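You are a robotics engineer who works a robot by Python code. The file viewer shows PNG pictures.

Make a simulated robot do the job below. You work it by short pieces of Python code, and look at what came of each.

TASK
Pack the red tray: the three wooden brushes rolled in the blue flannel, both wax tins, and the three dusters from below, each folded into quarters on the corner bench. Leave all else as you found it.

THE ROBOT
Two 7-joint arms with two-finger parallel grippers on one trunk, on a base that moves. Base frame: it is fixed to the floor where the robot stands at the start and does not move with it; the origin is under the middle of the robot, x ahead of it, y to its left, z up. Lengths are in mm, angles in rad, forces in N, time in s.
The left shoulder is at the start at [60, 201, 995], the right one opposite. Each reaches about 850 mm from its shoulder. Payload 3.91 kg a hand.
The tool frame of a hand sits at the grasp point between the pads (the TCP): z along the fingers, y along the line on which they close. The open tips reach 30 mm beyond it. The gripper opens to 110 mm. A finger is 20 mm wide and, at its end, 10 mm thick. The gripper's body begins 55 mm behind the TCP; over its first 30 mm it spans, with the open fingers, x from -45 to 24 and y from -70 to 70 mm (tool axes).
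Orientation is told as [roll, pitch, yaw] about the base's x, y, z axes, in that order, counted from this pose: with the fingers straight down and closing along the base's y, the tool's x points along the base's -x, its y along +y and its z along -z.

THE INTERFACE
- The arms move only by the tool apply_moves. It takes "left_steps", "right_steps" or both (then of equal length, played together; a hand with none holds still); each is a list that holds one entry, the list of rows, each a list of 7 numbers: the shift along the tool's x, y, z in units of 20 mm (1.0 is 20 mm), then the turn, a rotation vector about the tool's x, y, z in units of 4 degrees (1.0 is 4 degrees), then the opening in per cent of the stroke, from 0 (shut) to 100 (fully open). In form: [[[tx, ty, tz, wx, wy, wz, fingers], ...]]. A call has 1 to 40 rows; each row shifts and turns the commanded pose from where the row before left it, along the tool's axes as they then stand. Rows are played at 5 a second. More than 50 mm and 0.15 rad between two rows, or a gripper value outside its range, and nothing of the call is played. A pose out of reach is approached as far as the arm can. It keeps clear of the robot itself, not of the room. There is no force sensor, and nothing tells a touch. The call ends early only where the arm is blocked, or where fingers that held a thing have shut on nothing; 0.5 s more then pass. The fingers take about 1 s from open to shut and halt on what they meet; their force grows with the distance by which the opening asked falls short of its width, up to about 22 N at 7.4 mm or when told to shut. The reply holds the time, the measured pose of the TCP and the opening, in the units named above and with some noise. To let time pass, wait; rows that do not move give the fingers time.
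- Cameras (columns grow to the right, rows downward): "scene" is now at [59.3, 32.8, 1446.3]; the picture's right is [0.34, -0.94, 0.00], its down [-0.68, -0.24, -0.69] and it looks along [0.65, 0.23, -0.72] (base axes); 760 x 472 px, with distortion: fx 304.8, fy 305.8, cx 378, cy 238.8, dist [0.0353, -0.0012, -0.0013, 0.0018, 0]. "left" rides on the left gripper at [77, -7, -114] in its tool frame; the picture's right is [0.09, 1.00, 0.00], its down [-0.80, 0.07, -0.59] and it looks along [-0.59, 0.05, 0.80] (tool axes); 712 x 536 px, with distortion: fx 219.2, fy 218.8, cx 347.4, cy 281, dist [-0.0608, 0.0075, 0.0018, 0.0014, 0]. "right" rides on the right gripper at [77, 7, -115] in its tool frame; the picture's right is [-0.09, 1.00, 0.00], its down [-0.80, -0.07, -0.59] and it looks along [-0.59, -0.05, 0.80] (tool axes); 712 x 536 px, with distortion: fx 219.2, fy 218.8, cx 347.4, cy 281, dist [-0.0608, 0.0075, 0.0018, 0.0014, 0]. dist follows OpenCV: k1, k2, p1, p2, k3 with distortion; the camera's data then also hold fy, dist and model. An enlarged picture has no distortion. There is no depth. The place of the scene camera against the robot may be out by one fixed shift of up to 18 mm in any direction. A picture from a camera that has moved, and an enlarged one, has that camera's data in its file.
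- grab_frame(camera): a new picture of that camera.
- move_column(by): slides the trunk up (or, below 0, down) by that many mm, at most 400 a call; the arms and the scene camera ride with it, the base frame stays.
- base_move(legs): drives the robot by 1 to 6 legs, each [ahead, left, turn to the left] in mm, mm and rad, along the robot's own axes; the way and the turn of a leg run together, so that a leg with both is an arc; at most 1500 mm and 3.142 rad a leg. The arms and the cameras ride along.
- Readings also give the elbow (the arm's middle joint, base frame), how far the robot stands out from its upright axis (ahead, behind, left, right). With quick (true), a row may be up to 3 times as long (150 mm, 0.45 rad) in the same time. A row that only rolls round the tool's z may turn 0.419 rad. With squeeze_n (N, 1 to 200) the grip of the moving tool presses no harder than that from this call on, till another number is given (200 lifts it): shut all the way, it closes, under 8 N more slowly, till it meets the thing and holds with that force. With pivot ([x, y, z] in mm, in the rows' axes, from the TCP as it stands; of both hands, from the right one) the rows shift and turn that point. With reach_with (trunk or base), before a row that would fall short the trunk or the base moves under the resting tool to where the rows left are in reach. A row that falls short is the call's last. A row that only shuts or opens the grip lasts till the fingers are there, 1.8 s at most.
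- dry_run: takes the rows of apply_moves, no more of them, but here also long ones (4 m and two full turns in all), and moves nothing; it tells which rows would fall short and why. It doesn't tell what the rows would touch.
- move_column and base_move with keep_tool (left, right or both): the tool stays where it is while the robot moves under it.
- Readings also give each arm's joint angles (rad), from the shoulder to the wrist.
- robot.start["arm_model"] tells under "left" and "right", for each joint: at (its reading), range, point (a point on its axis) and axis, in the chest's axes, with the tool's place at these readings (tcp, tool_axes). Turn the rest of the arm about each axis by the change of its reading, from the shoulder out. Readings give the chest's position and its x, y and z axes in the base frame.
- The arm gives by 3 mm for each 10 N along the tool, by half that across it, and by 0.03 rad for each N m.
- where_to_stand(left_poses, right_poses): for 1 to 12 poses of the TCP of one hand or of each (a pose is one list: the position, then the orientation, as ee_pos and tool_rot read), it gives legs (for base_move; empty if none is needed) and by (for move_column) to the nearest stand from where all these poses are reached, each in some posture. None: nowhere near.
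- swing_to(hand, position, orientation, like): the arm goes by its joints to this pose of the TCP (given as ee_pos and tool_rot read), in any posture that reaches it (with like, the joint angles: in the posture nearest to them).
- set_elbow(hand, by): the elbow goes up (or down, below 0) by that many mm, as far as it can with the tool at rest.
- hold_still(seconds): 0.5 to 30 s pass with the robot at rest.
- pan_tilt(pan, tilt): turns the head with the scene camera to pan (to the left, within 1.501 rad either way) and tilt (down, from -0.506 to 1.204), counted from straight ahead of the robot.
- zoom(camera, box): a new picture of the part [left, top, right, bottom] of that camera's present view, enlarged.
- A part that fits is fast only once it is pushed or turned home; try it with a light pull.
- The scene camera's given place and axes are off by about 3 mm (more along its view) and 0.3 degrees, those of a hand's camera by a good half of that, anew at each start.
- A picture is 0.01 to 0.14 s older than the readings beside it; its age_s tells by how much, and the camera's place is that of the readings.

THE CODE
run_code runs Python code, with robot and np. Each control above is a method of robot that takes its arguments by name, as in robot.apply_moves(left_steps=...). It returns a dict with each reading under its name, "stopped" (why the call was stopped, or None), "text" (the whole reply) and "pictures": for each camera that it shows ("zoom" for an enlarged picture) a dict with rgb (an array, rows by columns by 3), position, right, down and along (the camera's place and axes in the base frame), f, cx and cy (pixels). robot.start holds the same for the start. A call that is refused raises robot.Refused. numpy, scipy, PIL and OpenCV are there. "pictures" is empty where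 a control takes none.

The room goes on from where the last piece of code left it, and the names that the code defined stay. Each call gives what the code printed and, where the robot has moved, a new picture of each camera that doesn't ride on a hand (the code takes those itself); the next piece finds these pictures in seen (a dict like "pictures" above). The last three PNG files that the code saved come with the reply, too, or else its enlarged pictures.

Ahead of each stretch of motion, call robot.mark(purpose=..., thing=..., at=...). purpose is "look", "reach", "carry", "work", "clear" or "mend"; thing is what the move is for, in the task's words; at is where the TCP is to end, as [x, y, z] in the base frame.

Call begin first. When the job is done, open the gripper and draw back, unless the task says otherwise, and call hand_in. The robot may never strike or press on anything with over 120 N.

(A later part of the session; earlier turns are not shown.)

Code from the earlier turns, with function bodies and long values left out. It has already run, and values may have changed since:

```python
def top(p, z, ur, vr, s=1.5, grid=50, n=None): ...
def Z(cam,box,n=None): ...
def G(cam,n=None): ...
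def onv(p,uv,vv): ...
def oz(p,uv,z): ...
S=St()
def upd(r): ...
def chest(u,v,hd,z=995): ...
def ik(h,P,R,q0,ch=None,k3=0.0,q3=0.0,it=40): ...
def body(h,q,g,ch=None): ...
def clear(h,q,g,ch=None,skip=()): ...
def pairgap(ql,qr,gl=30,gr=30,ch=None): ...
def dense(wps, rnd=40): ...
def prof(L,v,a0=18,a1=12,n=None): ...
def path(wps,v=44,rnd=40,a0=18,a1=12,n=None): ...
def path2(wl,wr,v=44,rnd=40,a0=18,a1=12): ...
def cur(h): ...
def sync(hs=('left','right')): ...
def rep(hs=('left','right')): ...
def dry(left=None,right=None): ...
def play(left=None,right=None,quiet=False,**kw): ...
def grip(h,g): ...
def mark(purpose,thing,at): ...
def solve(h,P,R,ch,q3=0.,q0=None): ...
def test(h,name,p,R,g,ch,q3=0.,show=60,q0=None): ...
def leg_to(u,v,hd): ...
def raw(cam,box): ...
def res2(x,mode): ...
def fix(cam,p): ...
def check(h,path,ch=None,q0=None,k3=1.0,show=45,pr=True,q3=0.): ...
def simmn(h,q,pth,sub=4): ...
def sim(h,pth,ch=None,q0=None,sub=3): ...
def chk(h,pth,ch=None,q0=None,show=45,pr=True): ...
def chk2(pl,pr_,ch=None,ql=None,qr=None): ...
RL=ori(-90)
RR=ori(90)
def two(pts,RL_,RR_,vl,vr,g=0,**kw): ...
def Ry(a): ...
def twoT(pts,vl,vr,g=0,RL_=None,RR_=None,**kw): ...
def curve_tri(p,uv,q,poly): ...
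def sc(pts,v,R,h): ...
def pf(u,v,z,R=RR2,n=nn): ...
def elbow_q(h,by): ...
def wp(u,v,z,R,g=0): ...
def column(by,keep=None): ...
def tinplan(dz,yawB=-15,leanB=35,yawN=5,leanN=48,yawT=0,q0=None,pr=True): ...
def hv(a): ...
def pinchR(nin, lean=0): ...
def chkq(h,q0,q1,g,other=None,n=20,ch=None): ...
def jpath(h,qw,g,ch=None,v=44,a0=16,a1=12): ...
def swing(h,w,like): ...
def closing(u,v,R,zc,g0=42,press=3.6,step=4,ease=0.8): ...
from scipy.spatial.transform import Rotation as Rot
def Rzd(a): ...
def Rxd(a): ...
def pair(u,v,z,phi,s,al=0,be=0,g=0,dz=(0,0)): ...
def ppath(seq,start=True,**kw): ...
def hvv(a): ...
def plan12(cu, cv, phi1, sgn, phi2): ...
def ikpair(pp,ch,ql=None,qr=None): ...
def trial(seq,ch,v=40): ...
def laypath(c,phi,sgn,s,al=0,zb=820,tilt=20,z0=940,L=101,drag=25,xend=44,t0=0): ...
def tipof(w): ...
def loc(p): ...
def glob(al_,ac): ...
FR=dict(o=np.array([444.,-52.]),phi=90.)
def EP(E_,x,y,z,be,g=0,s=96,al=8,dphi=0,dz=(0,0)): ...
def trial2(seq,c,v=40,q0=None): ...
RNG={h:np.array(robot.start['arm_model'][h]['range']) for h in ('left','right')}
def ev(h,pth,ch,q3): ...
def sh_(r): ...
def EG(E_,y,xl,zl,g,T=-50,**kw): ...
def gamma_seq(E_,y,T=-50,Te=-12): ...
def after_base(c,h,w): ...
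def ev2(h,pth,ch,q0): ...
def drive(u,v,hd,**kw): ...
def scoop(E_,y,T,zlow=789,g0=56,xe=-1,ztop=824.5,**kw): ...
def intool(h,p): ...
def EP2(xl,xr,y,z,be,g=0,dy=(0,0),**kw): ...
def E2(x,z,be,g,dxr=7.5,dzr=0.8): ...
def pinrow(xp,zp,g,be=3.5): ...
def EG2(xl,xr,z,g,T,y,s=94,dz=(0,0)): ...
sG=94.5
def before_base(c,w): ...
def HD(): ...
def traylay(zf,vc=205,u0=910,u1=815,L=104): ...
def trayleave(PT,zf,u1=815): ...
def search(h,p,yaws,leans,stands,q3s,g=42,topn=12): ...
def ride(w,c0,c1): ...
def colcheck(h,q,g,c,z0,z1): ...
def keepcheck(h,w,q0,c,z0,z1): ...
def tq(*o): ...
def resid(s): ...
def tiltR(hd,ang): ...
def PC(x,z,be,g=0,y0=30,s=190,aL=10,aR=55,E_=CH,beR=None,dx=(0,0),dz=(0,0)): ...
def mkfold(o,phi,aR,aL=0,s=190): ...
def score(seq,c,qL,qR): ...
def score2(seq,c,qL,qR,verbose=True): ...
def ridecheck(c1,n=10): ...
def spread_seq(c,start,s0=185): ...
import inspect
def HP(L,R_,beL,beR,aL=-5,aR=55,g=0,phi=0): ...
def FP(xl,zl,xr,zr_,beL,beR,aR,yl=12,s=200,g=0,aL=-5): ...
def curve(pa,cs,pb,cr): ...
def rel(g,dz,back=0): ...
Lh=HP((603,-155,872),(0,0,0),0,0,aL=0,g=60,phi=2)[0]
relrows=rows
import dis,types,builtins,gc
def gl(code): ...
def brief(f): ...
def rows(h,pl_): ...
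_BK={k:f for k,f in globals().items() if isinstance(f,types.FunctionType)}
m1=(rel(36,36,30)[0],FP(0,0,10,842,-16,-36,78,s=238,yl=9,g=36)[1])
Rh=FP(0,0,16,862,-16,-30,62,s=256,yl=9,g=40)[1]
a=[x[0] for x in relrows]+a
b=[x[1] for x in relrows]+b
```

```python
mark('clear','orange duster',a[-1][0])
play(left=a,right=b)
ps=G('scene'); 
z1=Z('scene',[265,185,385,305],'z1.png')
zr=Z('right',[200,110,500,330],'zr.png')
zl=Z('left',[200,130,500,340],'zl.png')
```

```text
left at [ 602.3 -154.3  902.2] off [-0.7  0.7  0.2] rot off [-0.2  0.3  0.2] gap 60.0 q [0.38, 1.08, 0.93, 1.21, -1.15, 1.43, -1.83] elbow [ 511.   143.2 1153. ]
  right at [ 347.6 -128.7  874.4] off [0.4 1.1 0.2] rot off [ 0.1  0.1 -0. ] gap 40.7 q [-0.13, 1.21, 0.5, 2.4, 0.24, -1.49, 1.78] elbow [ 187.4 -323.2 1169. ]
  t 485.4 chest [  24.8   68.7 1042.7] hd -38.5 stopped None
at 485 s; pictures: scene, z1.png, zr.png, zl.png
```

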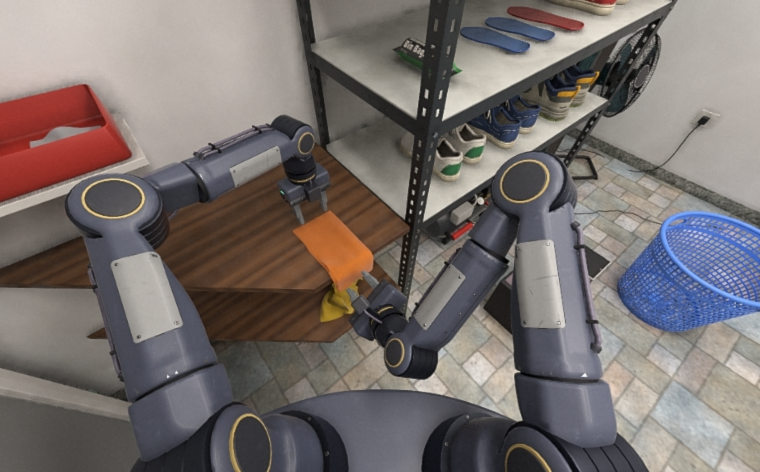

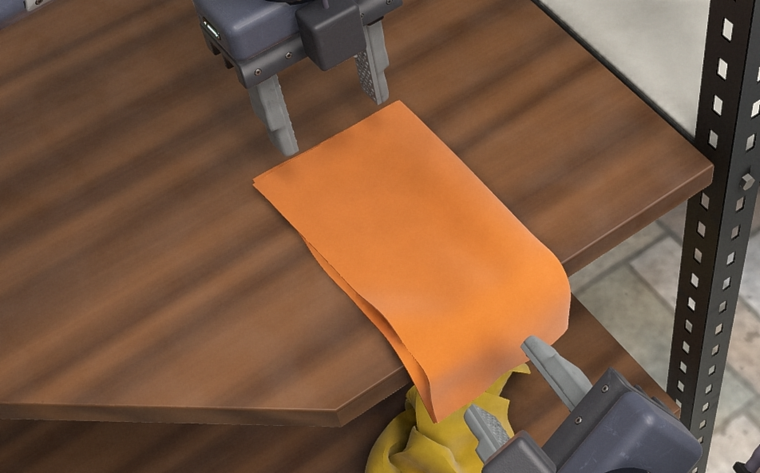

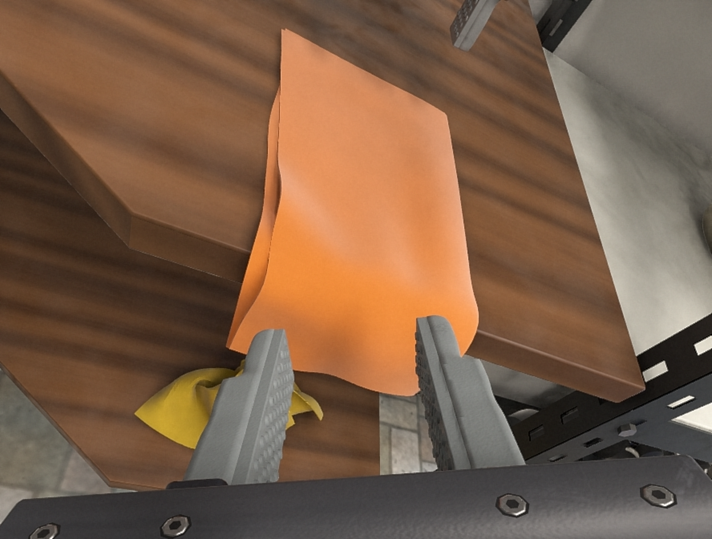

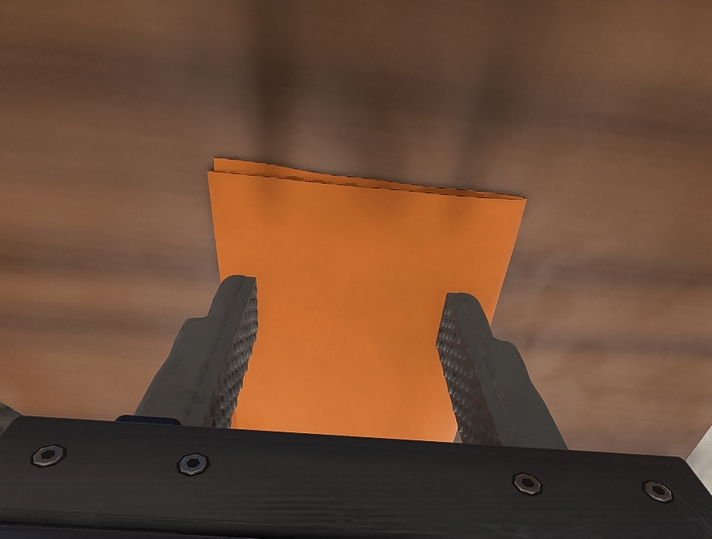

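```python
print('far top',tq((z1,(253,184)),(zr,(281,30)),(zl,(207,171))), oz(zl,(207,171),823))
print('far bottom',oz(zl,(214,158),821))
print('crease far',tq((z1,(401,100)),(zr,(447,113)),(zl,(526,198))),oz(zl,(526,198),822))
print('near',tq((z1,(436,424)),(zr,(227,347))))
print('near crease',tq((z1,(567,330)),(zr,(465,354))))
top(z1,823,(380,680),(-270,-50),s=2.5,n='t.png');
```

```text
far top [626.2 -97.1 821.6] [0.9 0.9 1.1] [626.5 -96.4 823. ]
far bottom [630.9 -98.7 821. ]
crease far [ 631.  -219.7  821.4] [1.2 0.5 1.5] [ 631.5 -217.9  822. ]
near [ 417.4 -104.1  778.5] [0.1 0.1]
near crease [ 380.2 -178.9  866.3] [2.6 2.6]
at 485 s; pictures: t.png
```

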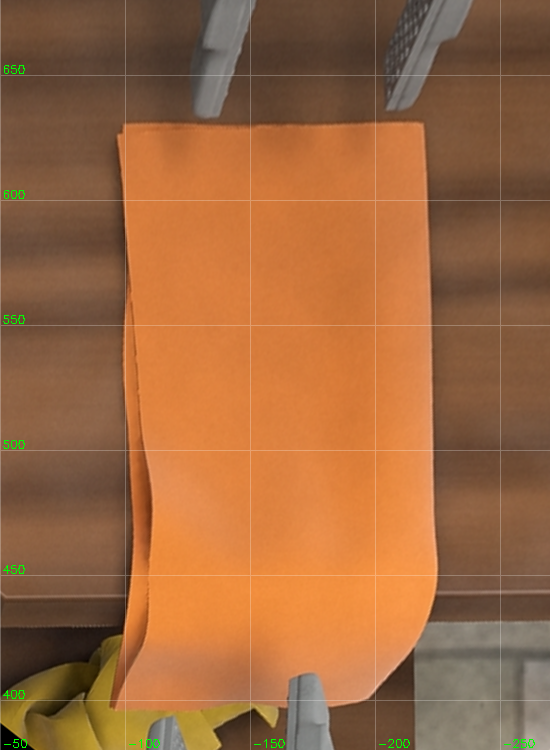

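```python
LH=lambda u,v,z,g=70,phi=1.5: HP((u,v,z),(0,0,0),0,0,aL=0,g=g,phi=phi)[0]
a=path([cur('left'),LH(592,-159,840),LH(592,-159,827)],v=16,rnd=10,a1=6)
a+=[LH(592,-159,823.5),LH(592,-159,821.2),LH(592,-159,821.2)]
for f_ in (0.08,0.25,0.45,0.65,0.85,1,1): a.append(LH(592+29*f_,-159+5*f_,821.2,phi=1.5-1.0*f_))
print(len(a),chk('left',a)); dry(left=a)
mark('work','orange duster (slide the half-fold onto the bench)',a[-1][0])
play(left=a)
z1=Z('scene',[255,175,375,295],'z1.png')
zr=Z('right',[200,90,500,310],'zr.png')
zl=Z('left',[200,130,500,340],'zl.png')
```

```text
left n 14 err 0 q [0.4, 1.18, 0.89, 1.14, -1.2, 1.36, -1.9] margin 0.61(j6) minq6 1.34 dq 0.03 elbow [ 519.5  133.7 1121.4] 
    [('fing/bench', 2, 11)]
14 (np.float64(86.69865117889856), np.float64(0.023764589601646725))
dry: every row is in reach
  left at [ 620.  -154.3  852.8] off [-1.  -0.3  1.6] rot off [ 0.1  0.  -0. ] gap 69.5 q [0.4, 1.18, 0.89, 1.15, -1.2, 1.36, -1.89] elbow [ 518.8  135.2 1124. ]
  t 488.6 chest [  24.4   68.8 1043. ] hd -38.5 stopped None
at 489 s; pictures: scene, z1.png, zr.png, zl.png
```

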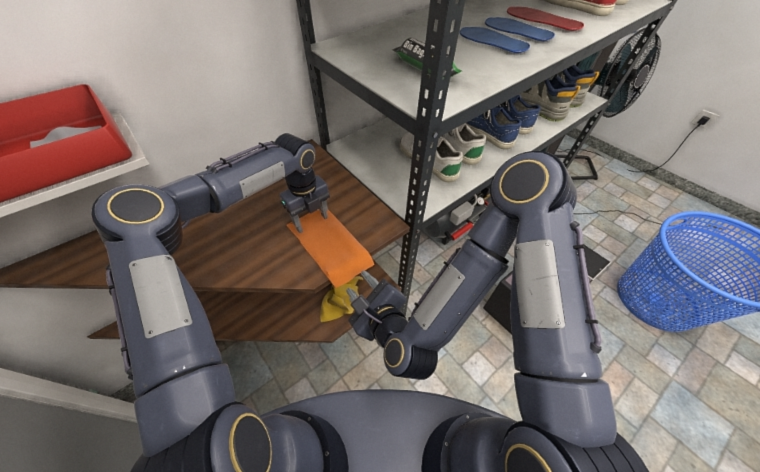

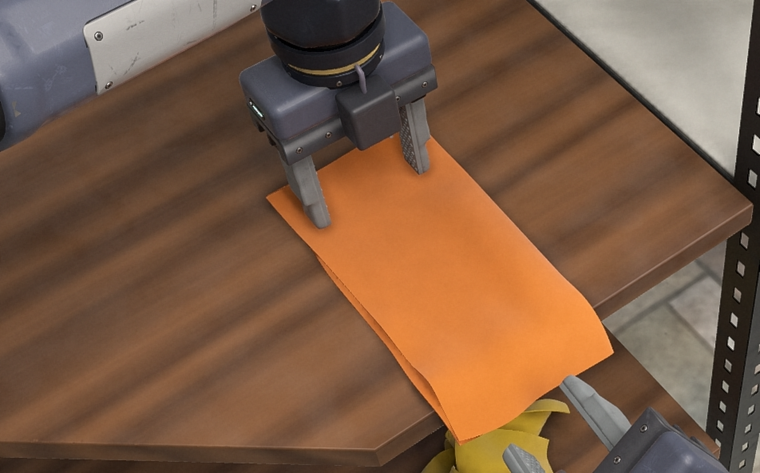

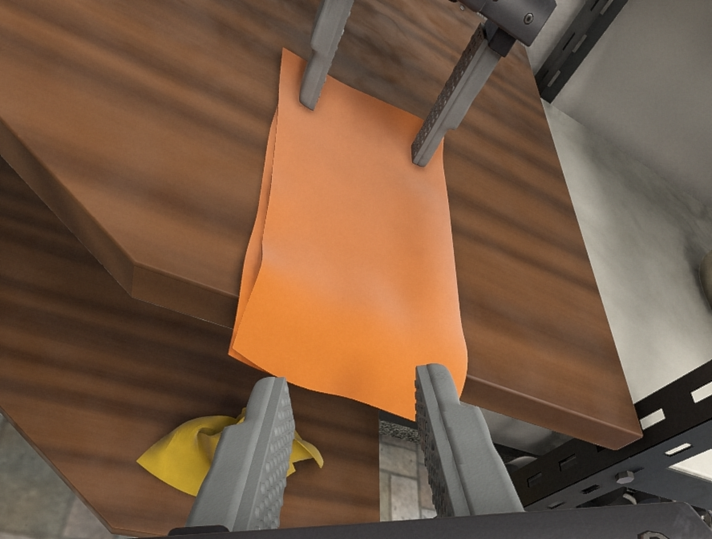

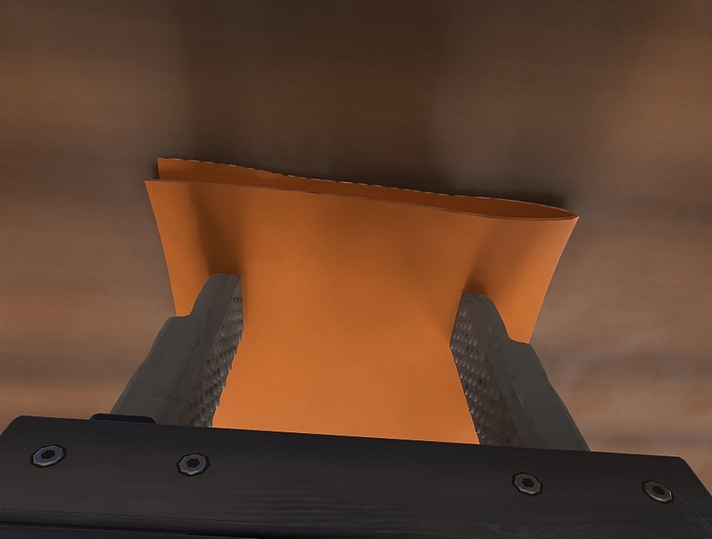

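```python
print('far top',oz(zl,(145,181),823),'far bottom',oz(zl,(157,158),821),'crease far',oz(zl,(579,216),822))
print('near',tq((z1,(456,444)),(zr,(228,354))))
print('near crease',oz(z1,(614,352),812),oz(z1,(614,352),820))
print(FR)
```

```text
far top [654.5 -91.8 823. ] far bottom [660.5 -95.2 821. ] crease far [ 656.6 -217.1  822. ]
near [427.3 -98.6 796.6] [0.1 0.1]
near crease [ 412.3 -212.5  812. ] [ 408.3 -209.4  820. ]
{'o': array([444., -52.]), 'phi': 90.0}
at 489 s; pictures: none, as the robot has not moved
```

```python
yO=-103
sl_=[LH(621+7*f_,-154,821.2,phi=0.5) for f_ in (0.3,0.7,1,1)]+[LH(628,-154,824,phi=0.5),LH(628,-154,834,phi=0.5)]
pre=EG(FR,yO,-45,792,60)
print([np.round(tipof(x)) for x in pre]); print(np.round(pre[0][1],2),np.round(pre[1][1],2),np.round(cur('left')[1],2),np.round(cur('right')[1],2))
print(np.degrees(Rot.from_matrix(cur('left')[1].T@pre[0][1]).magnitude()),np.degrees(Rot.from_matrix(cur('right')[1].T@pre[1][1]).magnitude()))
print(RL,RR)
```

```text
[array([ 418., -107.,  815.]), array([ 418., -203.,  815.])]
[[ 0.1  0.6  0.8]
 [ 1.   0.  -0.1]
 [-0.1  0.8 -0.6]] [[ 0.1 -0.6  0.8]
 [-1.   0.   0.1]
 [-0.1 -0.8 -0.6]] [[ 1.  0.  0.]
 [ 0. -1.  0.]
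 [ 0.  0. -1.]] [[ 0.4  0.1  0.9]
 [ 0.5 -0.9 -0.2]
 [ 0.8  0.5 -0.4]]
96.96737520188836 120.12079900156392
[[-0.  1.  0.]
 [ 1.  0.  0.]
 [ 0.  0. -1.]] [[-0. -1.  0.]
 [-1.  0.  0.]
 [ 0.  0. -1.]]
at 489 s; pictures: none, as the robot has not moved
```

```python
def fold2seq(y):
    app,cl_,fin=scoop(FR,y,-62)
    s_=[EG(FR,y,-45,792,60)]+app+cl_[::3]+fin[:1]+[EP(FR,-45,y,850,-52),EP2(-96,-102,y,895,-38),EP2(-23,-23,y,919,-25),EP(FR,25,y,880,-18),EP(FR,58,y,842,-12),EP(FR,75,y,830,-10),EP(FR,60,y,880,-20,40),EG(FR,y,-52,830,56,-55),EG(FR,y,-52,795,56,-60)]
    return s_
l_mid=wp(560,-140,885,Rzd(-2-90)@Ry(0)@RL,66)
for c in [(24.4,68.8,-38.5,1043),(0,40,-25,1043),(-25,20,-16,1043),(-50,0,-8,1043)]:
    ch=chest(*c); print('==',c)
    ql,_=ik('left',*sl_[-1][:2],S.q['left'].copy(),ch) if False else (None,None)
    # keep both tools while the base goes to c
    qs={}
    for h,w in (('left',l_mid),('right',cur('right'))):
        q=S.q[h].copy()
        if h=='left': chk(h,path([cur('left'),sl_[-1],l_mid]),pr=False); q=S.qs[-1].copy()
        for f_ in np.linspace(0,1,12):
            cc_=np.array([S.c[0],S.c[1],HD(),S.c[2]])*(1-f_)+np.array(c)*f_
            chk(h,[w],chest(*cc_),q,pr=False); q=S.qs[-1].copy()
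        qs[h]=q
    s_=fold2seq(yO)
    a,b=ppath([(l_mid,cur('right')),(EG(FR,yO,-40,870,60,-35)[0],EG(FR,yO,-70,830,60,-50)[1])]+s_,start=False,v=30,rnd=8)
    print(chk2(a,b,ch,qs['left'],qs['right']))
```

```text
== (24.4, 68.8, -38.5, 1043)
left n 51 err 0 q [-0.17, 1.31, 0.51, 2.24, -2.09, 1.85, 1.38] margin 0.16(j6) minq6 0.97 dq 0.17 elbow [ 432.6  -29.5 1143.7] 
    [('fing/bench', 4, 26)]
right n 51 err 0 q [0.81, 1.55, 1.04, 2.18, 0.35, -0.72, 2.71] margin 0.25(j4) minq6 0.69 dq 0.24 elbow [ -17.6 -452.9  965.6] 
    [('fing/bench', 8, 27)]
   pair (-2, 'body', 'body', 16)
(-2, np.float64(0.033734183488777915))
== (0, 40, -25, 1043)
left n 51 err 0 q [-0.22, 1.32, 0.51, 2.19, -2.25, 1.76, 1.2] margin 0.25(j6) minq6 0.99 dq 0.17 elbow [ 411.    26.5 1146.6] 
    [('fing/bench', 4, 26)]
right n 51 err 0 q [0.99, 1.55, 1.05, 2.29, 0.22, -0.88, 2.82] margin 0.18(j7) minq6 0.84 dq 0.24 elbow [  23.1 -489.1  952.5] 
    [('fing/bench', 8, 27)]
   pair (-2, 'body', 'body', 16)
(-2, np.float64(0.03491427819443083))
== (-25, 20, -16, 1043)
left n 51 err 0 q [-0.23, 1.32, 0.52, 2.14, -2.37, 1.66, 1.07] margin 0.35(j6) minq6 0.99 dq 0.17 elbow [ 381.9   69.6 1148.1] 
    [('fing/bench', 4, 26)]
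right n 51 err 0 q [1.08, 1.54, 1.05, 2.33, 0.16, -0.97, 2.9] margin 0.10(j7) minq6 0.92 dq 0.25 elbow [  51.6 -507.2  952.1] 
    [('fing/bench', 8, 27), ('fore/rack', 44, 40)]
   pair (-2, 'body', 'body', 16)
(-2, np.float64(0.039968015956331))
== (-50, 0, -8, 1043)
left n 51 err 0 q [-0.23, 1.32, 0.52, 2.07, -2.46, 1.54, 0.96] margin 0.35(j5) minq6 0.97 dq 0.18 elbow [ 345.5  104.6 1148.8] 
    [('fing/bench', 4, 26)]
right n 51 err 0 q [1.14, 1.51, 1.05, 2.35, 0.12, -1.04, 2.97] margin 0.03(j7) minq6 0.98 dq 0.25 elbow [  78.2 -520.3  956.9] 
    [('fing/bench', 8, 27), ('fore/rack', 39, 40)]
   pair (-2, 'body', 'body', 16)
(-2, np.float64(0.03204514438933878))
at 489 s; pictures: none, as the robot has not moved
```

```python
np.set_printoptions(linewidth=200)
def show(h,pth,ch,q0,step=3):
    chk(h,pth,ch,q0); 
    for i in range(0,len(pth),step): print('   ',i,np.round(tipof(pth[i])).tolist(),np.round(S.qs[i],2).tolist())
    return S.qs[-1].copy()
c=(24.4,68.8,-38.5,1043); ch=chest(*c)
s_=fold2seq(yO)
a,b=ppath([(l_mid,cur('right')),(EG(FR,yO,-20,880,60,-30)[0],EG(FR,yO-20,-70,830,60,-50)[1])]+s_+[EP(FR,5,yO,880,-54),EP(FR,22,yO+8,950,-46)],start=False,v=30,rnd=8)
chk('left',path([cur('left'),sl_[-1],l_mid]),pr=False); ql0=S.qs[-1].copy()
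ql1=show('left',a,ch,ql0); A_=S.qs.copy(); qr1=show('right',b,ch,S.q['right']); B_=S.qs.copy()
print([round(pairgap(A_[i],B_[i],a[i][2],b[i][2],ch)[0]) for i in range(len(a))])
print(RNG['right'])
```

```text
left n 57 err 0 q [0.14, 0.65, 0.85, 2.24, -1.74, 1.38, 0.78] margin 0.19(j6) minq6 0.97 dq 0.18 elbow [ 427.1  157.3 1287.2] 
    [('fing/bench', 7, 26)]
    0 [556.0, -139.0, 885.0] [0.44, 0.99, 0.97, 1.44, -1.13, 1.37, -1.72]
    3 [538.0, -136.0, 886.0] [0.48, 0.91, 0.96, 1.6, -1.16, 1.23, -1.38]
    6 [520.0, -131.0, 888.0] [0.48, 0.83, 0.94, 1.76, -1.22, 1.1, -1.01]
    9 [503.0, -126.0, 889.0] [0.46, 0.75, 0.9, 1.9, -1.32, 1.0, -0.6]
    12 [486.0, -121.0, 891.0] [0.39, 0.7, 0.85, 2.02, -1.43, 0.97, -0.17]
    15 [468.0, -114.0, 893.0] [0.3, 0.68, 0.81, 2.11, -1.54, 1.02, 0.27]
    18 [451.0, -107.0, 895.0] [0.2, 0.69, 0.79, 2.18, -1.61, 1.13, 0.68]
    21 [428.0, -107.0, 838.0] [-0.04, 0.99, 0.58, 2.27, -1.97, 1.43, 1.16]
    24 [425.0, -107.0, 814.0] [-0.21, 1.25, 0.4, 2.23, -2.1, 1.71, 1.39]
    27 [437.0, -107.0, 827.0] [-0.2, 1.2, 0.39, 2.24, -2.1, 1.71, 1.36]
    30 [377.0, -107.0, 870.0] [-0.17, 0.99, 0.7, 2.31, -1.79, 1.57, 1.23]
    33 [383.0, -107.0, 906.0] [0.08, 0.76, 0.93, 2.26, -1.56, 1.34, 0.9]
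    36 [452.0, -107.0, 894.0] [0.39, 0.73, 0.96, 2.1, -1.47, 1.13, 0.5]
    39 [509.0, -107.0, 837.0] [0.55, 0.89, 0.9, 1.91, -1.44, 1.03, 0.21]
    42 [496.0, -107.0, 877.0] [0.44, 0.78, 0.9, 2.04, -1.57, 1.09, 0.44]
    45 [456.0, -107.0, 865.0] [0.19, 0.87, 0.78, 2.22, -1.88, 1.33, 0.89]
    48 [414.0, -107.0, 854.0] [-0.09, 1.1, 0.63, 2.29, -1.99, 1.69, 1.23]
    51 [426.0, -107.0, 848.0] [-0.12, 1.15, 0.55, 2.27, -2.06, 1.74, 1.27]
    54 [459.0, -103.0, 919.0] [0.06, 0.78, 0.76, 2.27, -1.87, 1.48, 0.94]
right n 57 err 0 q [0.38, 1.06, 1.17, 1.91, 1.36, -0.73, 2.47] margin 0.25(j4) minq6 0.69 dq 0.24 elbow [  58.9 -421.1 1162. ] 
    [('fing/bench', 4, 28)]
    0 [375.0, -137.0, 862.0] [-0.1, 1.21, 0.52, 2.4, 0.25, -1.47, 1.8]
    3 [377.0, -150.0, 860.0] [0.02, 1.19, 0.62, 2.39, 0.3, -1.38, 1.94]
    6 [379.0, -163.0, 858.0] [0.14, 1.18, 0.72, 2.37, 0.36, -1.27, 2.07]
    9 [381.0, -175.0, 856.0] [0.27, 1.18, 0.81, 2.34, 0.43, -1.16, 2.2]
    12 [384.0, -186.0, 855.0] [0.39, 1.18, 0.9, 2.31, 0.51, -1.05, 2.31]
    15 [386.0, -197.0, 854.0] [0.5, 1.2, 0.98, 2.28, 0.59, -0.94, 2.41]
    18 [389.0, -208.0, 853.0] [0.61, 1.23, 1.05, 2.24, 0.69, -0.83, 2.5]
    21 [392.0, -219.0, 853.0] [0.7, 1.27, 1.1, 2.19, 0.79, -0.74, 2.58]
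    24 [419.0, -203.0, 815.0] [0.68, 1.46, 1.06, 2.1, 0.64, -0.75, 2.65]
    27 [452.0, -203.0, 819.0] [0.73, 1.63, 1.08, 2.04, 0.36, -0.69, 2.66]
    30 [399.0, -203.0, 850.0] [0.71, 1.37, 1.12, 2.2, 0.71, -0.78, 2.67]
    33 [351.0, -203.0, 898.0] [0.63, 1.02, 1.24, 2.21, 1.4, -0.82, 2.48]
    36 [428.0, -203.0, 913.0] [0.32, 1.11, 1.2, 1.77, 1.75, -1.07, 2.2]
    39 [491.0, -203.0, 854.0] [0.12, 1.32, 1.08, 1.37, 1.8, -1.2, 2.03]
    42 [505.0, -203.0, 875.0] [0.12, 1.3, 1.1, 1.39, 1.78, -1.14, 2.04]
    45 [464.0, -203.0, 867.0] [0.35, 1.2, 1.08, 1.81, 1.43, -0.81, 2.34]
    48 [420.0, -203.0, 856.0] [0.61, 1.3, 1.09, 2.12, 0.78, -0.72, 2.71]
    51 [422.0, -203.0, 842.0] [0.7, 1.45, 1.07, 2.15, 0.5, -0.72, 2.74]
    54 [458.0, -199.0, 917.0] [0.45, 1.14, 1.14, 2.0, 1.09, -0.69, 2.61]
[158, 155, 148, 137, 127, 117, 107, 95, 80, 66, 54, 45, 40, 39, 34, 21, 10, 5, 10, 22, 31, 45, 53, 44, 33, 32, 32, 34, 35, 35, 35, 35, 32, 32, 32, 34, 35, 35, 35, 35, 32, 35, 32, 32, 32, 33, 33, 33, 32, 33, 32, 32, 32, 32, 32, 32, 32]
[[-2.3  2.3]
 [-1.5  2.1]
 [-2.6  2.6]
 [ 0.   2.7]
 [-2.9  2.9]
 [-2.   2. ]
 [-3.   3. ]]
at 489 s; pictures: none, as the robot has not moved
```

```python
TS=(255,125,0,1143); chT=chest(*TS)
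for (uu,vv,phi_) in [(500,-130,55),(490,-110,60)]:
    hold=pair(uu,vv,1190,phi_,sG,7,-38)
    a1,b1=ppath([(a[-1],b[-1]),pair(478,-135,1060,75,sG,7,-42),hold],start=False)
    print(chk2(a1,b1,ch,ql1,qr1)); ql2,qr2=S.ql.copy(),S.qr.copy()
    c0=(24.4,68.8,-38.5,1043)
    h2=(ride(hold[0],c0,TS),ride(hold[1],c0,TS)); print([np.round(tipof(x)) for x in h2])
    seqT,PT=traylay(1094)
    a2,b2=ppath([h2,pair(860,200,1290,90,sG,7,-35)]+seqT,start=False,v=30)
    print(chk2(a2,b2,chT,ql2,qr2))
```

```text
left n 8 err 0 q [0.75, -0.02, 1.09, 1.66, -0.47, 0.95, -1.16] margin 0.42(j4) minq6 0.81 dq 0.43 elbow [ 261.8  279.6 1362.3] 
    []
right n 8 err 0 q [-0.22, 0.78, 1.21, 1.31, 1.76, -1.51, 2.75] margin 0.26(j7) minq6 0.78 dq 0.14 elbow [ 104.4 -296.6 1287.3] 
    []
   pair (25, 'body', 'body', 4)
(25, np.float64(0.011981250504482012))
[array([ 748.,  313., 1290.]), array([ 754.,  218., 1290.])]
left n 14 err 0 q [0.34, 0.71, 0.93, 1.46, -0.92, 1.22, -0.87] margin 0.78(j6) minq6 1.01 dq 0.16 elbow [ 521.4  481.8 1359.5] 
    [('fing/trayF', 19, 13), ('fing/shelf', 20, 13), ('body/trayF', 26, 13), ('fing/wall', 38, 7), ('body/wall', 38, 7), ('wrist/trayF', 42, 13)]
right n 14 err 0 q [0.03, 1.06, 1.14, 1.26, 1.88, -1.46, 2.62] margin 0.29(j7) minq6 1.34 dq 0.10 elbow [ 607.6 -141.6 1297.3] 
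    [('fing/trayF', 19, 13), ('fing/shelf', 20, 13), ('fing/trayR', 24, 13), ('body/trayF', 26, 13), ('body/trayR', 27, 13), ('fing/wall', 38, 7), ('body/wall', 38, 7), ('wrist/trayF', 42, 13), ('wrist/trayR', 44, 13)]
   pair (27, 'body', 'body', 0)
(np.float64(25.944694498833563), np.float64(0.021313181431882103))
left n 8 err 0 q [0.64, -0.13, 0.93, 1.73, -0.41, 0.94, -1.13] margin 0.42(j4) minq6 0.80 dq 0.44 elbow [ 222.6  281.5 1367.4] 
    []
right n 8 err 0 q [-0.2, 0.77, 1.24, 1.36, 1.79, -1.48, 2.71] margin 0.30(j7) minq6 0.78 dq 0.13 elbow [ 100.4 -299.6 1287.7] 
    []
   pair (26, 'body', 'body', 3)
(26, np.float64(0.018538003504867055))
[array([ 724.,  322., 1290.]), array([ 738.,  228., 1290.])]
left n 15 err 0 q [0.33, 0.7, 0.91, 1.46, -0.9, 1.21, -0.88] margin 0.78(j6) minq6 0.97 dq 0.18 elbow [ 519.8  479.5 1362.6] 
    [('fing/trayF', 19, 14), ('fing/shelf', 20, 14), ('body/trayF', 26, 14), ('fing/wall', 38, 8), ('body/wall', 38, 8), ('wrist/trayF', 42, 14)]
right n 15 err 0 q [0.03, 1.06, 1.14, 1.26, 1.88, -1.46, 2.62] margin 0.32(j7) minq6 1.34 dq 0.09 elbow [ 607.5 -141.6 1297.4] 
    [('fing/trayF', 19, 14), ('fing/shelf', 20, 14), ('fing/trayR', 24, 14), ('body/trayF', 26, 14), ('body/trayR', 27, 14), ('fing/wall', 38, 8), ('body/wall', 38, 8), ('wrist/trayF', 42, 14), ('wrist/trayR', 44, 14)]
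   pair (27, 'body', 'body', 0)
(np.float64(25.944381716287914), np.float64(0.020640677837039524))
at 489 s; pictures: none, as the robot has not moved
```

```python
pre=EG(FR,yO,-48,790,60,-55)
def blend(R0,R1,f_): return R0@Rot.from_rotvec(Rot.from_matrix(R0.T@R1).as_rotvec()*f_).as_matrix()
Rl0=sl_[-1][1]
la=sl_+path([sl_[-1],wp(610,-148,870,blend(Rl0,pre[0][1],0.08),68),wp(470,-98,890,blend(Rl0,pre[0][1],0.62),62),wp(412,-102,850,blend(Rl0,pre[0][1],0.92),60),pre[0]],v=34,rnd=30)
Rr0=cur('right')[1]
ra_=path([cur('right'),wp(378,-195,845,blend(Rr0,pre[1][1],0.6),52),pre[1]],n=len(la)-3)
print(len(la),len(ra_),chk2(la,ra_))
rr=ra_+[ra_[-1]]*(len(la)-len(ra_))
dry(left=la,right=rr)
for x,y in zip(la,rr): print(np.round(tipof(x)),np.round(tipof(y)))
```

```text
left n 24 err 0 q [-0.04, 1.3, 0.61, 2.25, -2.15, 1.83, 1.27] margin 0.18(j6) minq6 0.91 dq 0.24 elbow [ 462.5    2.6 1132.1] 
    [('fing/bench', 2, 0)]
right n 24 err 0 q [0.72, 1.48, 1.03, 2.14, 0.5, -0.73, 2.71] margin 0.25(j4) minq6 0.73 dq 0.06 elbow [   5.5 -455.   994.2] 
    [('fing/bench', 23, 20)]
   pair (32, 'body', 'body', 23)
24 21 (32, np.float64(0.018008542759666023))
dry: every row is in reach
[ 623. -154.  821.] [ 374. -137.  861.]
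[ 626. -154.  821.] [ 374. -142.  860.]
[ 628. -154.  821.] [ 375. -147.  858.]
[ 628. -154.  821.] [ 375. -153.  857.]
[ 628. -154.  824.] [ 375. -158.  855.]
[ 628. -154.  834.] [ 376. -164.  854.]
[ 621. -152.  848.] [ 376. -169.  852.]
[ 607. -147.  868.] [ 376. -174.  851.]
[ 591. -142.  872.] [ 377. -179.  849.]
[ 575. -137.  874.] [ 377. -184.  848.]
[ 560. -132.  876.] [ 378. -189.  846.]
[ 544. -126.  878.] [ 379. -194.  844.]
[ 528. -121.  881.] [ 382. -196.  841.]
[ 513. -115.  883.] [ 387. -197.  837.]
[ 497. -109.  886.] [ 391. -198.  833.]
[ 482. -103.  888.] [ 396. -199.  829.]
[468. -99. 887.] [ 401. -200.  825.]
[456. -99. 880.] [ 405. -201.  821.]
[ 444. -100.  872.] [ 409. -202.  818.]
[ 432. -101.  864.] [ 412. -203.  816.]
[ 421. -102.  856.] [ 413. -203.  815.]
[ 413. -103.  842.] [ 413. -203.  815.]
[ 413. -106.  824.] [ 413. -203.  815.]
[ 413. -107.  815.] [ 413. -203.  815.]
at 489 s; pictures: scene
```

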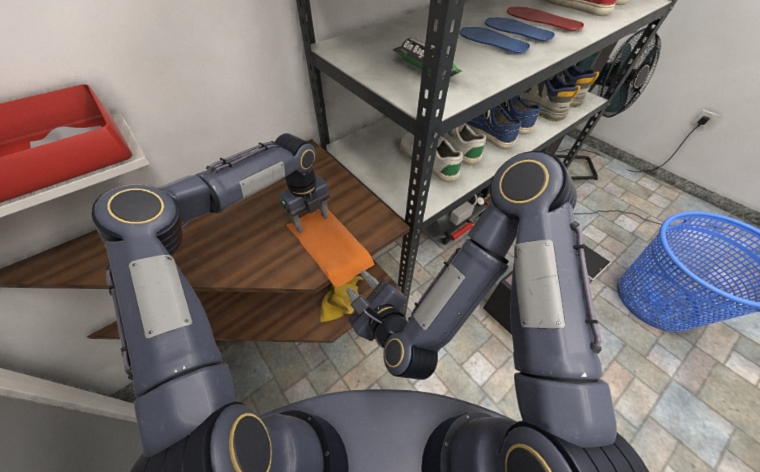

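```python
lb=la[4:]; ra_=path([cur('right'),wp(378,-195,845,blend(Rr0,pre[1][1],0.6),52),pre[1]],n=len(lb)-1)
r_=chk2(la,[cur('right')]*4+ra_); print(r_)
assert r_[0]>20
mark('work','orange duster (slide the half-fold onto the bench)',la[3][0])
play(left=la[:4],quiet=True)
mark('reach','orange duster (near end of the half-fold)',pre[0][0])
play(left=lb,right=ra_)
z1=Z('scene',[255,175,395,315],'z1.png')
zr=Z('right',[150,60,550,340],'zr.png')
zl=Z('left',[150,60,550,340],'zl.png')
```

```text
left n 24 err 0 q [-0.04, 1.3, 0.61, 2.25, -2.15, 1.83, 1.27] margin 0.18(j6) minq6 0.91 dq 0.24 elbow [ 462.5    2.6 1132.1] 
    [('fing/bench', 2, 0)]
right n 24 err 0 q [0.72, 1.48, 1.03, 2.14, 0.5, -0.73, 2.71] margin 0.25(j4) minq6 0.73 dq 0.07 elbow [   5.5 -455.   994.2] 
    [('fing/bench', 23, 22)]
   pair (29, 'body', 'body', 19)
(29, np.float64(0.022620581864822846))
  left at [ 387.5 -103.8  831.3] off [-1.4 -0.9 -0.3] rot off [ 0. -0. -0.] gap 60.4 q [-0.13, 1.25, 0.52, 2.25, -2.09, 1.74, 1.34] elbow [ 441.7   -9.7 1158. ]
  right at [ 389.3 -207.3  831.9] off [ 0.4 -0.2  0.3] rot off [-0.   0.1  0. ] gap 58.5 q [0.75, 1.54, 1.08, 2.14, 0.54, -0.76, 2.62] elbow [  -0.2 -451.3  975. ]
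  t 494.5 chest [  23.8   68.  1043.2] hd -38.5 stopped None
at 495 s; pictures: scene, z1.png, zr.png, zl.png
```

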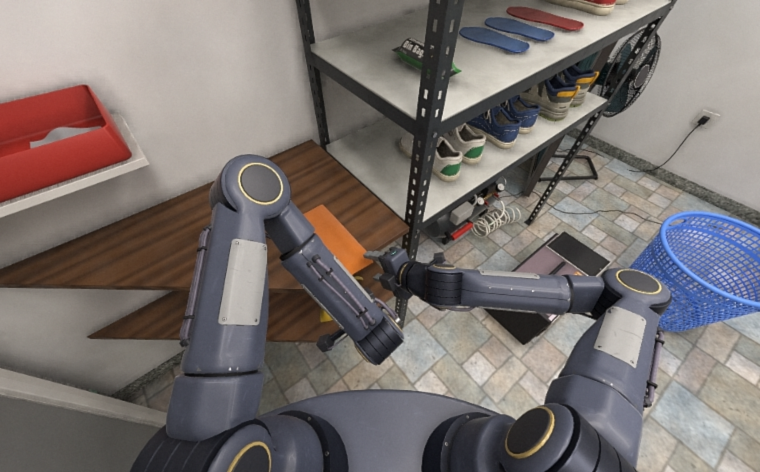

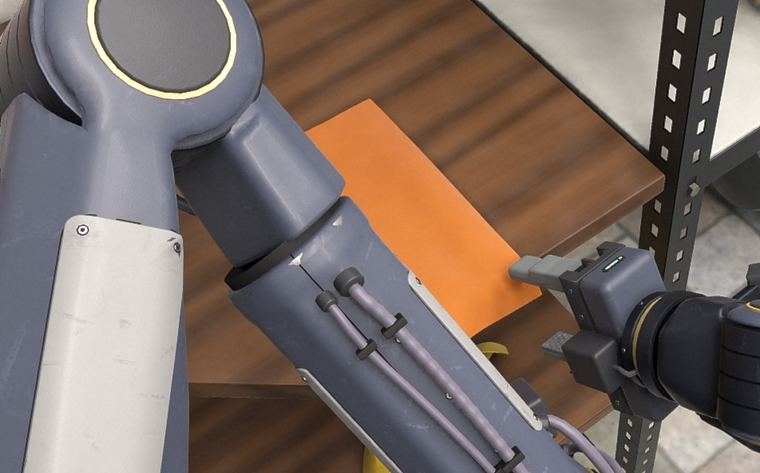

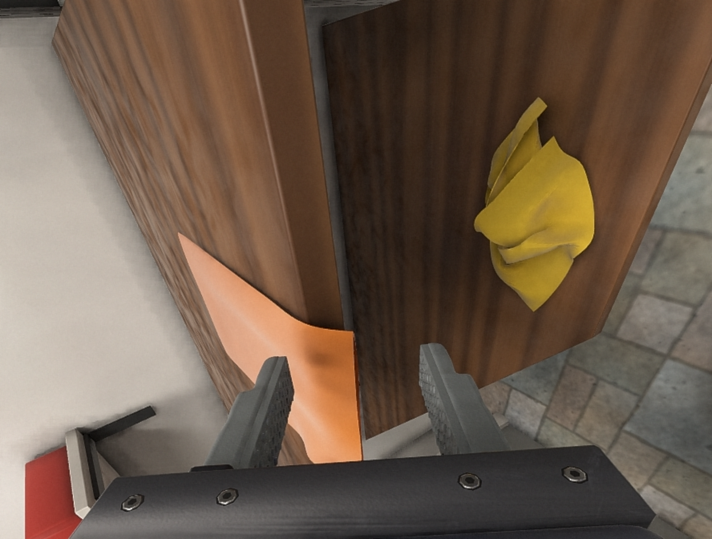

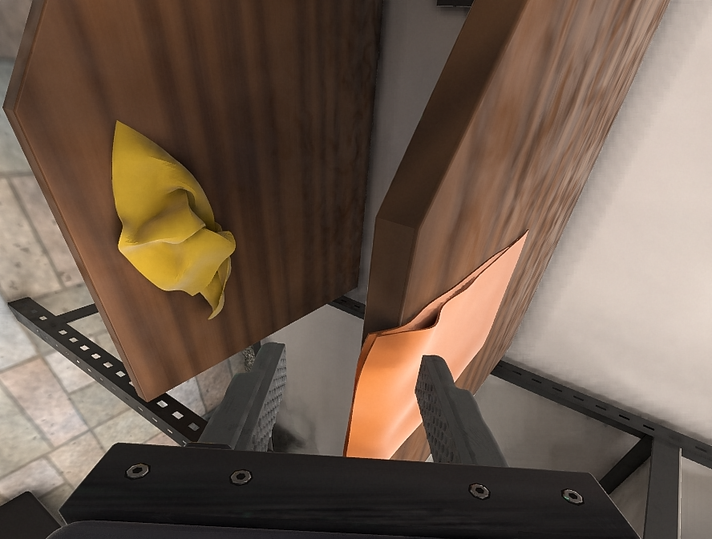

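```python
YR2=Z('right',[400,100,510,230],'yr2.png'); YL2=Z('left',[195,110,305,240],'yl2.png')
print('near crease',tq((z1,(541,293)),(zr,(353,331))))
print('far crease',tq((z1,(371,99)),(zr,(178,233))),oz(z1,(371,99),822))
print('near open',onv(zl,(367,335),-95),onv(zl,(376,336),-97),onv(zl,(367,335),-99))
print('far open',oz(zl,(527,231),822))
zl2=Z('left',[330,200,420,290],'zl2.png')
```

```text
near crease [ 422.6 -215.8  807.3] [0.7 0.7]
far crease [ 664.  -215.8  822.1] [0.5 0.5] [ 664.5 -216.4  822. ]
near open [420.8 -95.  813.1] [426. -97. 815.] [426.6 -99.  809.7]
far open [650.8 -92.8 822. ]
at 495 s; pictures: yr2.png, yl2.png, zl2.png
```

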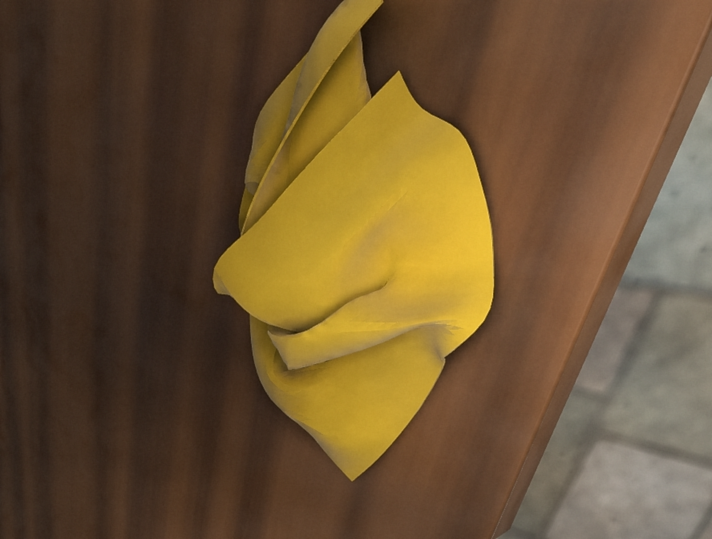

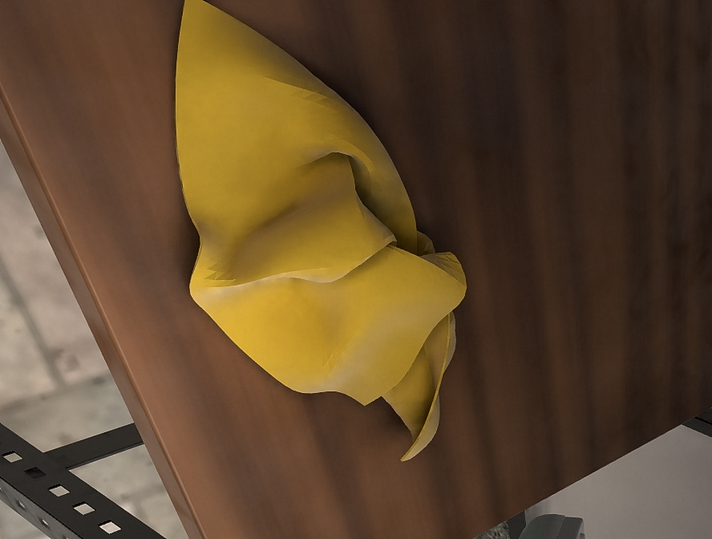

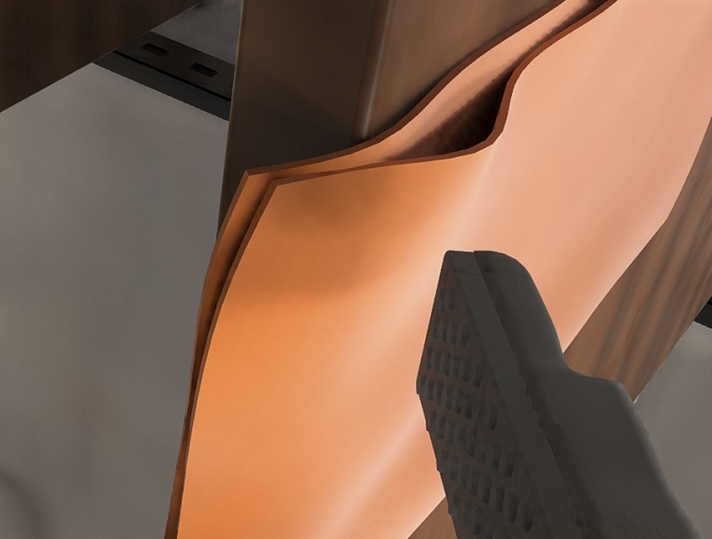

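```python
yO=-104.5
app,cl_,fin=scoop(FR,yO,-62,zlow=787)
a,b=ppath(app,v=16,rnd=8,a1=6)
a+=[x[0] for x in cl_+fin]; b+=[x[1] for x in cl_+fin]
print(len(a),chk2(a,b)); dry(left=a,right=b)
mark('reach','orange duster (near end of the half-fold)',a[-1][0])
play(left=a,right=b)
zr=Z('right',[270,170,430,300],'zr.png')
zl=Z('left',[270,170,430,300],'zl.png')
```

```text
left n 14 err 0 q [-0.13, 1.24, 0.44, 2.22, -2.16, 1.78, 1.33] margin 0.21(j6) minq6 1.75 dq 0.03 elbow [ 440.8  -11.2 1160.6] 
    [('fing/bench', 4, 5)]
right n 14 err 0 q [0.76, 1.63, 1.1, 2.07, 0.39, -0.71, 2.62] margin 0.38(j7) minq6 0.69 dq 0.08 elbow [   3.3 -444.2  942.9] 
    [('fing/bench', 4, 5)]
   pair (32, 'body', 'body', 0)
14 (32, np.float64(0.03954301733124903))
dry: every row is in reach
  left at [ 414.6 -105.4  839.2] off [-1.2 -1.1  0.8] rot off [-0.2 -0.4 -0. ] gap 2.7 q [-0.26, 1.2, 0.33, 2.22, -2.1, 1.69, 1.4] elbow [ 413.1  -25.2 1184. ]
  right at [ 416.3 -208.2  839. ] off [0.5 0.4 0.6] rot off [ 0.4  0.1 -0.2] gap 2.7 q [0.77, 1.64, 1.1, 2.08, 0.39, -0.71, 2.62] elbow [   2.7 -442.8  942. ]
  t 497.5 chest [  23.7   68.1 1043.2] hd -38.5 stopped None
at 498 s; pictures: scene, zr.png, zl.png
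```

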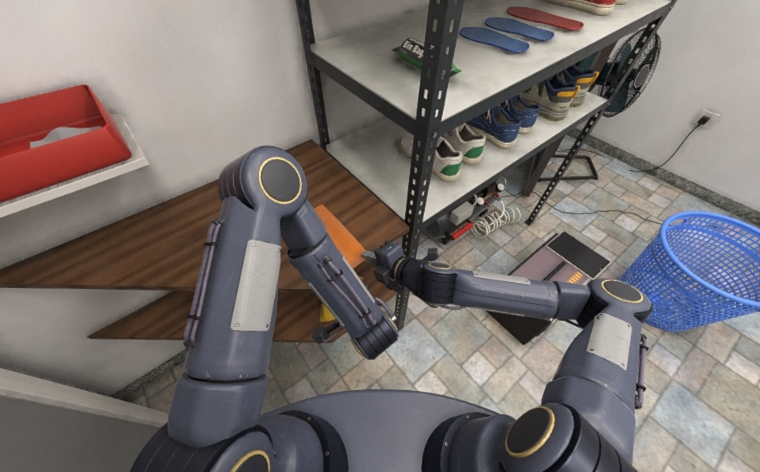

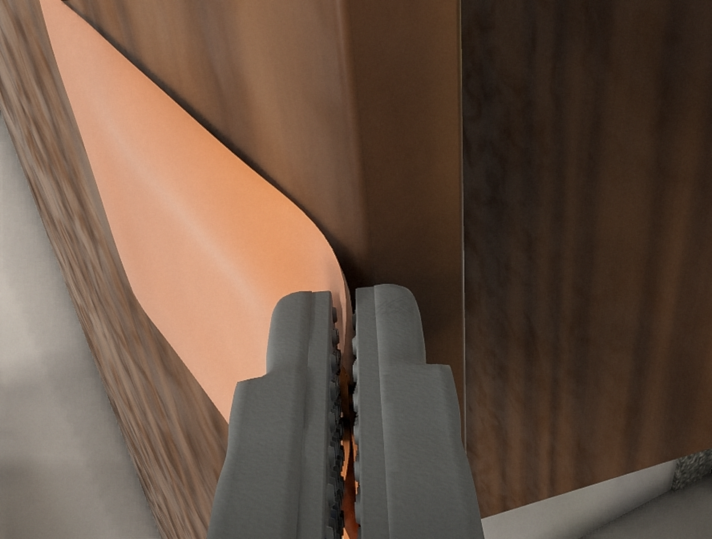

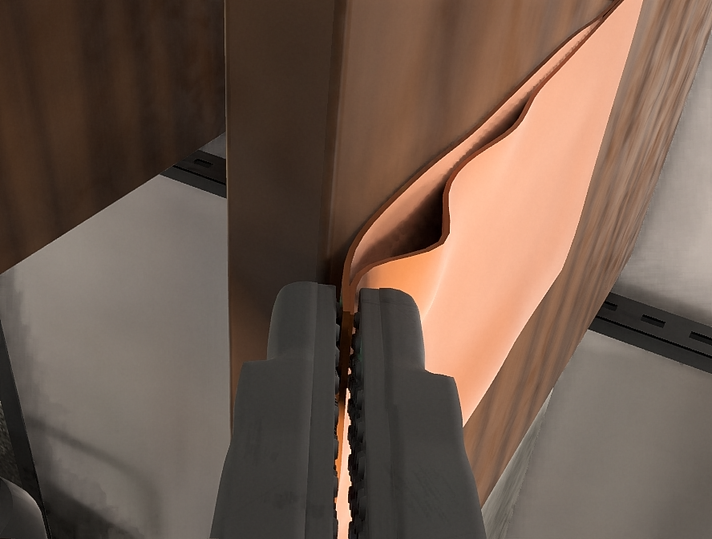

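```python
seq=[EP(FR,-45,yO,850,-52),EP2(-95,-95,yO,895,-38)]
a,b=ppath(seq,v=22,rnd=20,a0=10)
r_=chk2(a,b); print(len(a),r_)
d_r=robot.dry_run(left_steps=[rows('left',a)],right_steps=[rows('right',b)])['text']; print(d_r)
assert 'every row' in d_r
mark('work','orange duster (second fold)',a[-1][0])
play(left=a,right=b)
zr=Z('right',[150,60,550,340],'zr.png')
zl=Z('left',[150,60,550,340],'zl.png')
```

```text
left n 8 err 0 q [-0.18, 0.84, 0.79, 2.3, -1.59, 1.43, 1.13] margin 0.35(j4) minq6 1.43 dq 0.08 elbow [ 410.7   60.9 1269.8] 
    [('fing/bench', 11, 0)]
right n 8 err 0 q [0.67, 1.08, 1.28, 2.23, 1.33, -0.86, 2.49] margin 0.38(j7) minq6 0.73 dq 0.15 elbow [ -15.5 -451.7 1127.4] 
    [('fing/bench', 11, 0)]
   pair (32, 'body', 'body', 0)
8 (32, np.float64(0.042232842165322027))
every row is in reach
  left at [ 330.4 -105.3  918.3] off [-0.3 -1.  -0.1] rot off [ 0.1 -0.2 -0.1] gap 2.7 q [-0.18, 0.85, 0.8, 2.3, -1.59, 1.44, 1.13] elbow [ 410.7   60.2 1268. ]
  right at [ 331.3 -208.   919.1] off [0.6 0.7 0.7] rot off [ 0.   0.1 -0.3] gap 2.7 q [0.67, 1.08, 1.29, 2.24, 1.32, -0.87, 2.5] elbow [ -15.7 -450.2 1128. ]
  t 500.1 chest [  23.6   68.2 1042.8] hd -38.5 stopped None
at 500 s; pictures: scene, zr.png, zl.png
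```

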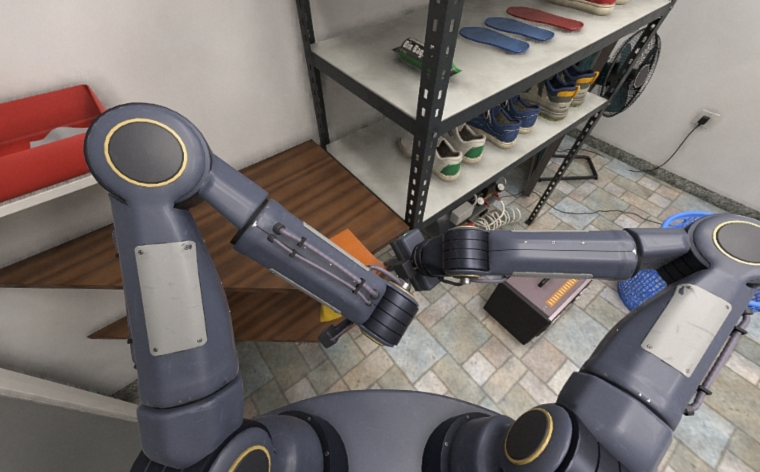

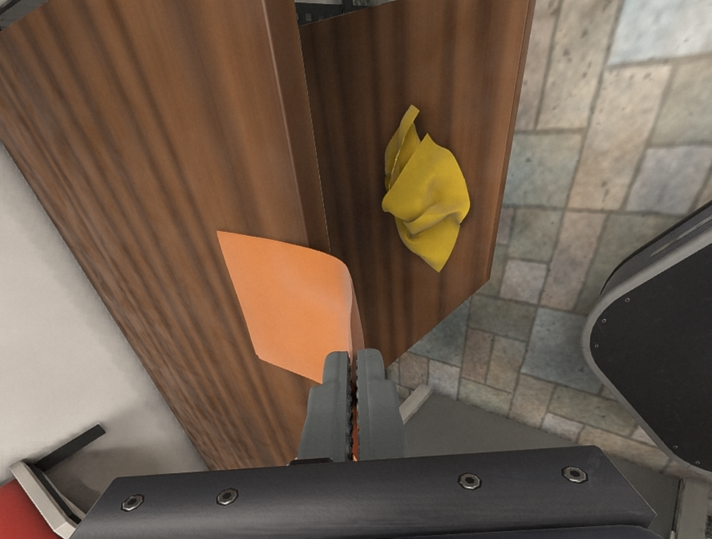

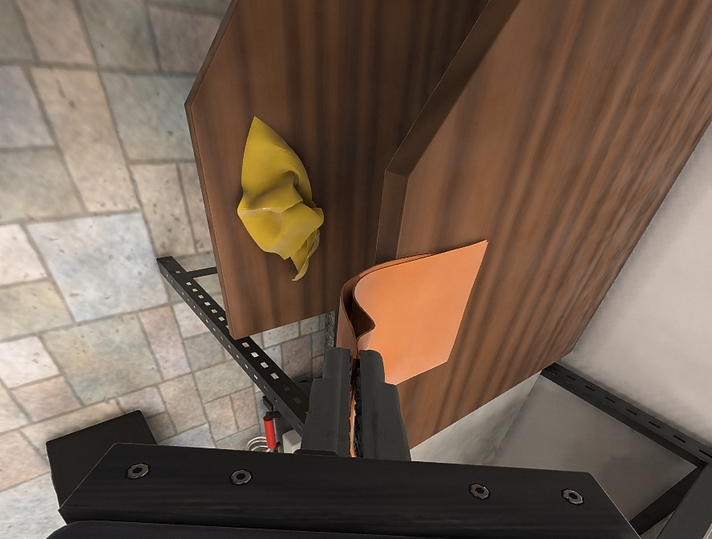

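```python
z1=Z('scene',[310,205,410,305],'z1.png')
print('far crease',tq((zr,(217,231)),(zl,(448,364))),oz(zr,(217,231),822))
print('far open',tq((zr,(257,356)),(zl,(487,241))),oz(zl,(487,241),822))
zl2=Z('left',[320,160,440,270],'zl2.png')
```

```text
far crease [ 540.3 -222.8  823.8] [0.7 0.7] [ 541.9 -222.3  822. ]
far open [ 544.  -101.4  822.1] [1.1 1.1] [ 542.2 -101.   822. ]
at 500 s; pictures: z1.png, zl2.png
```

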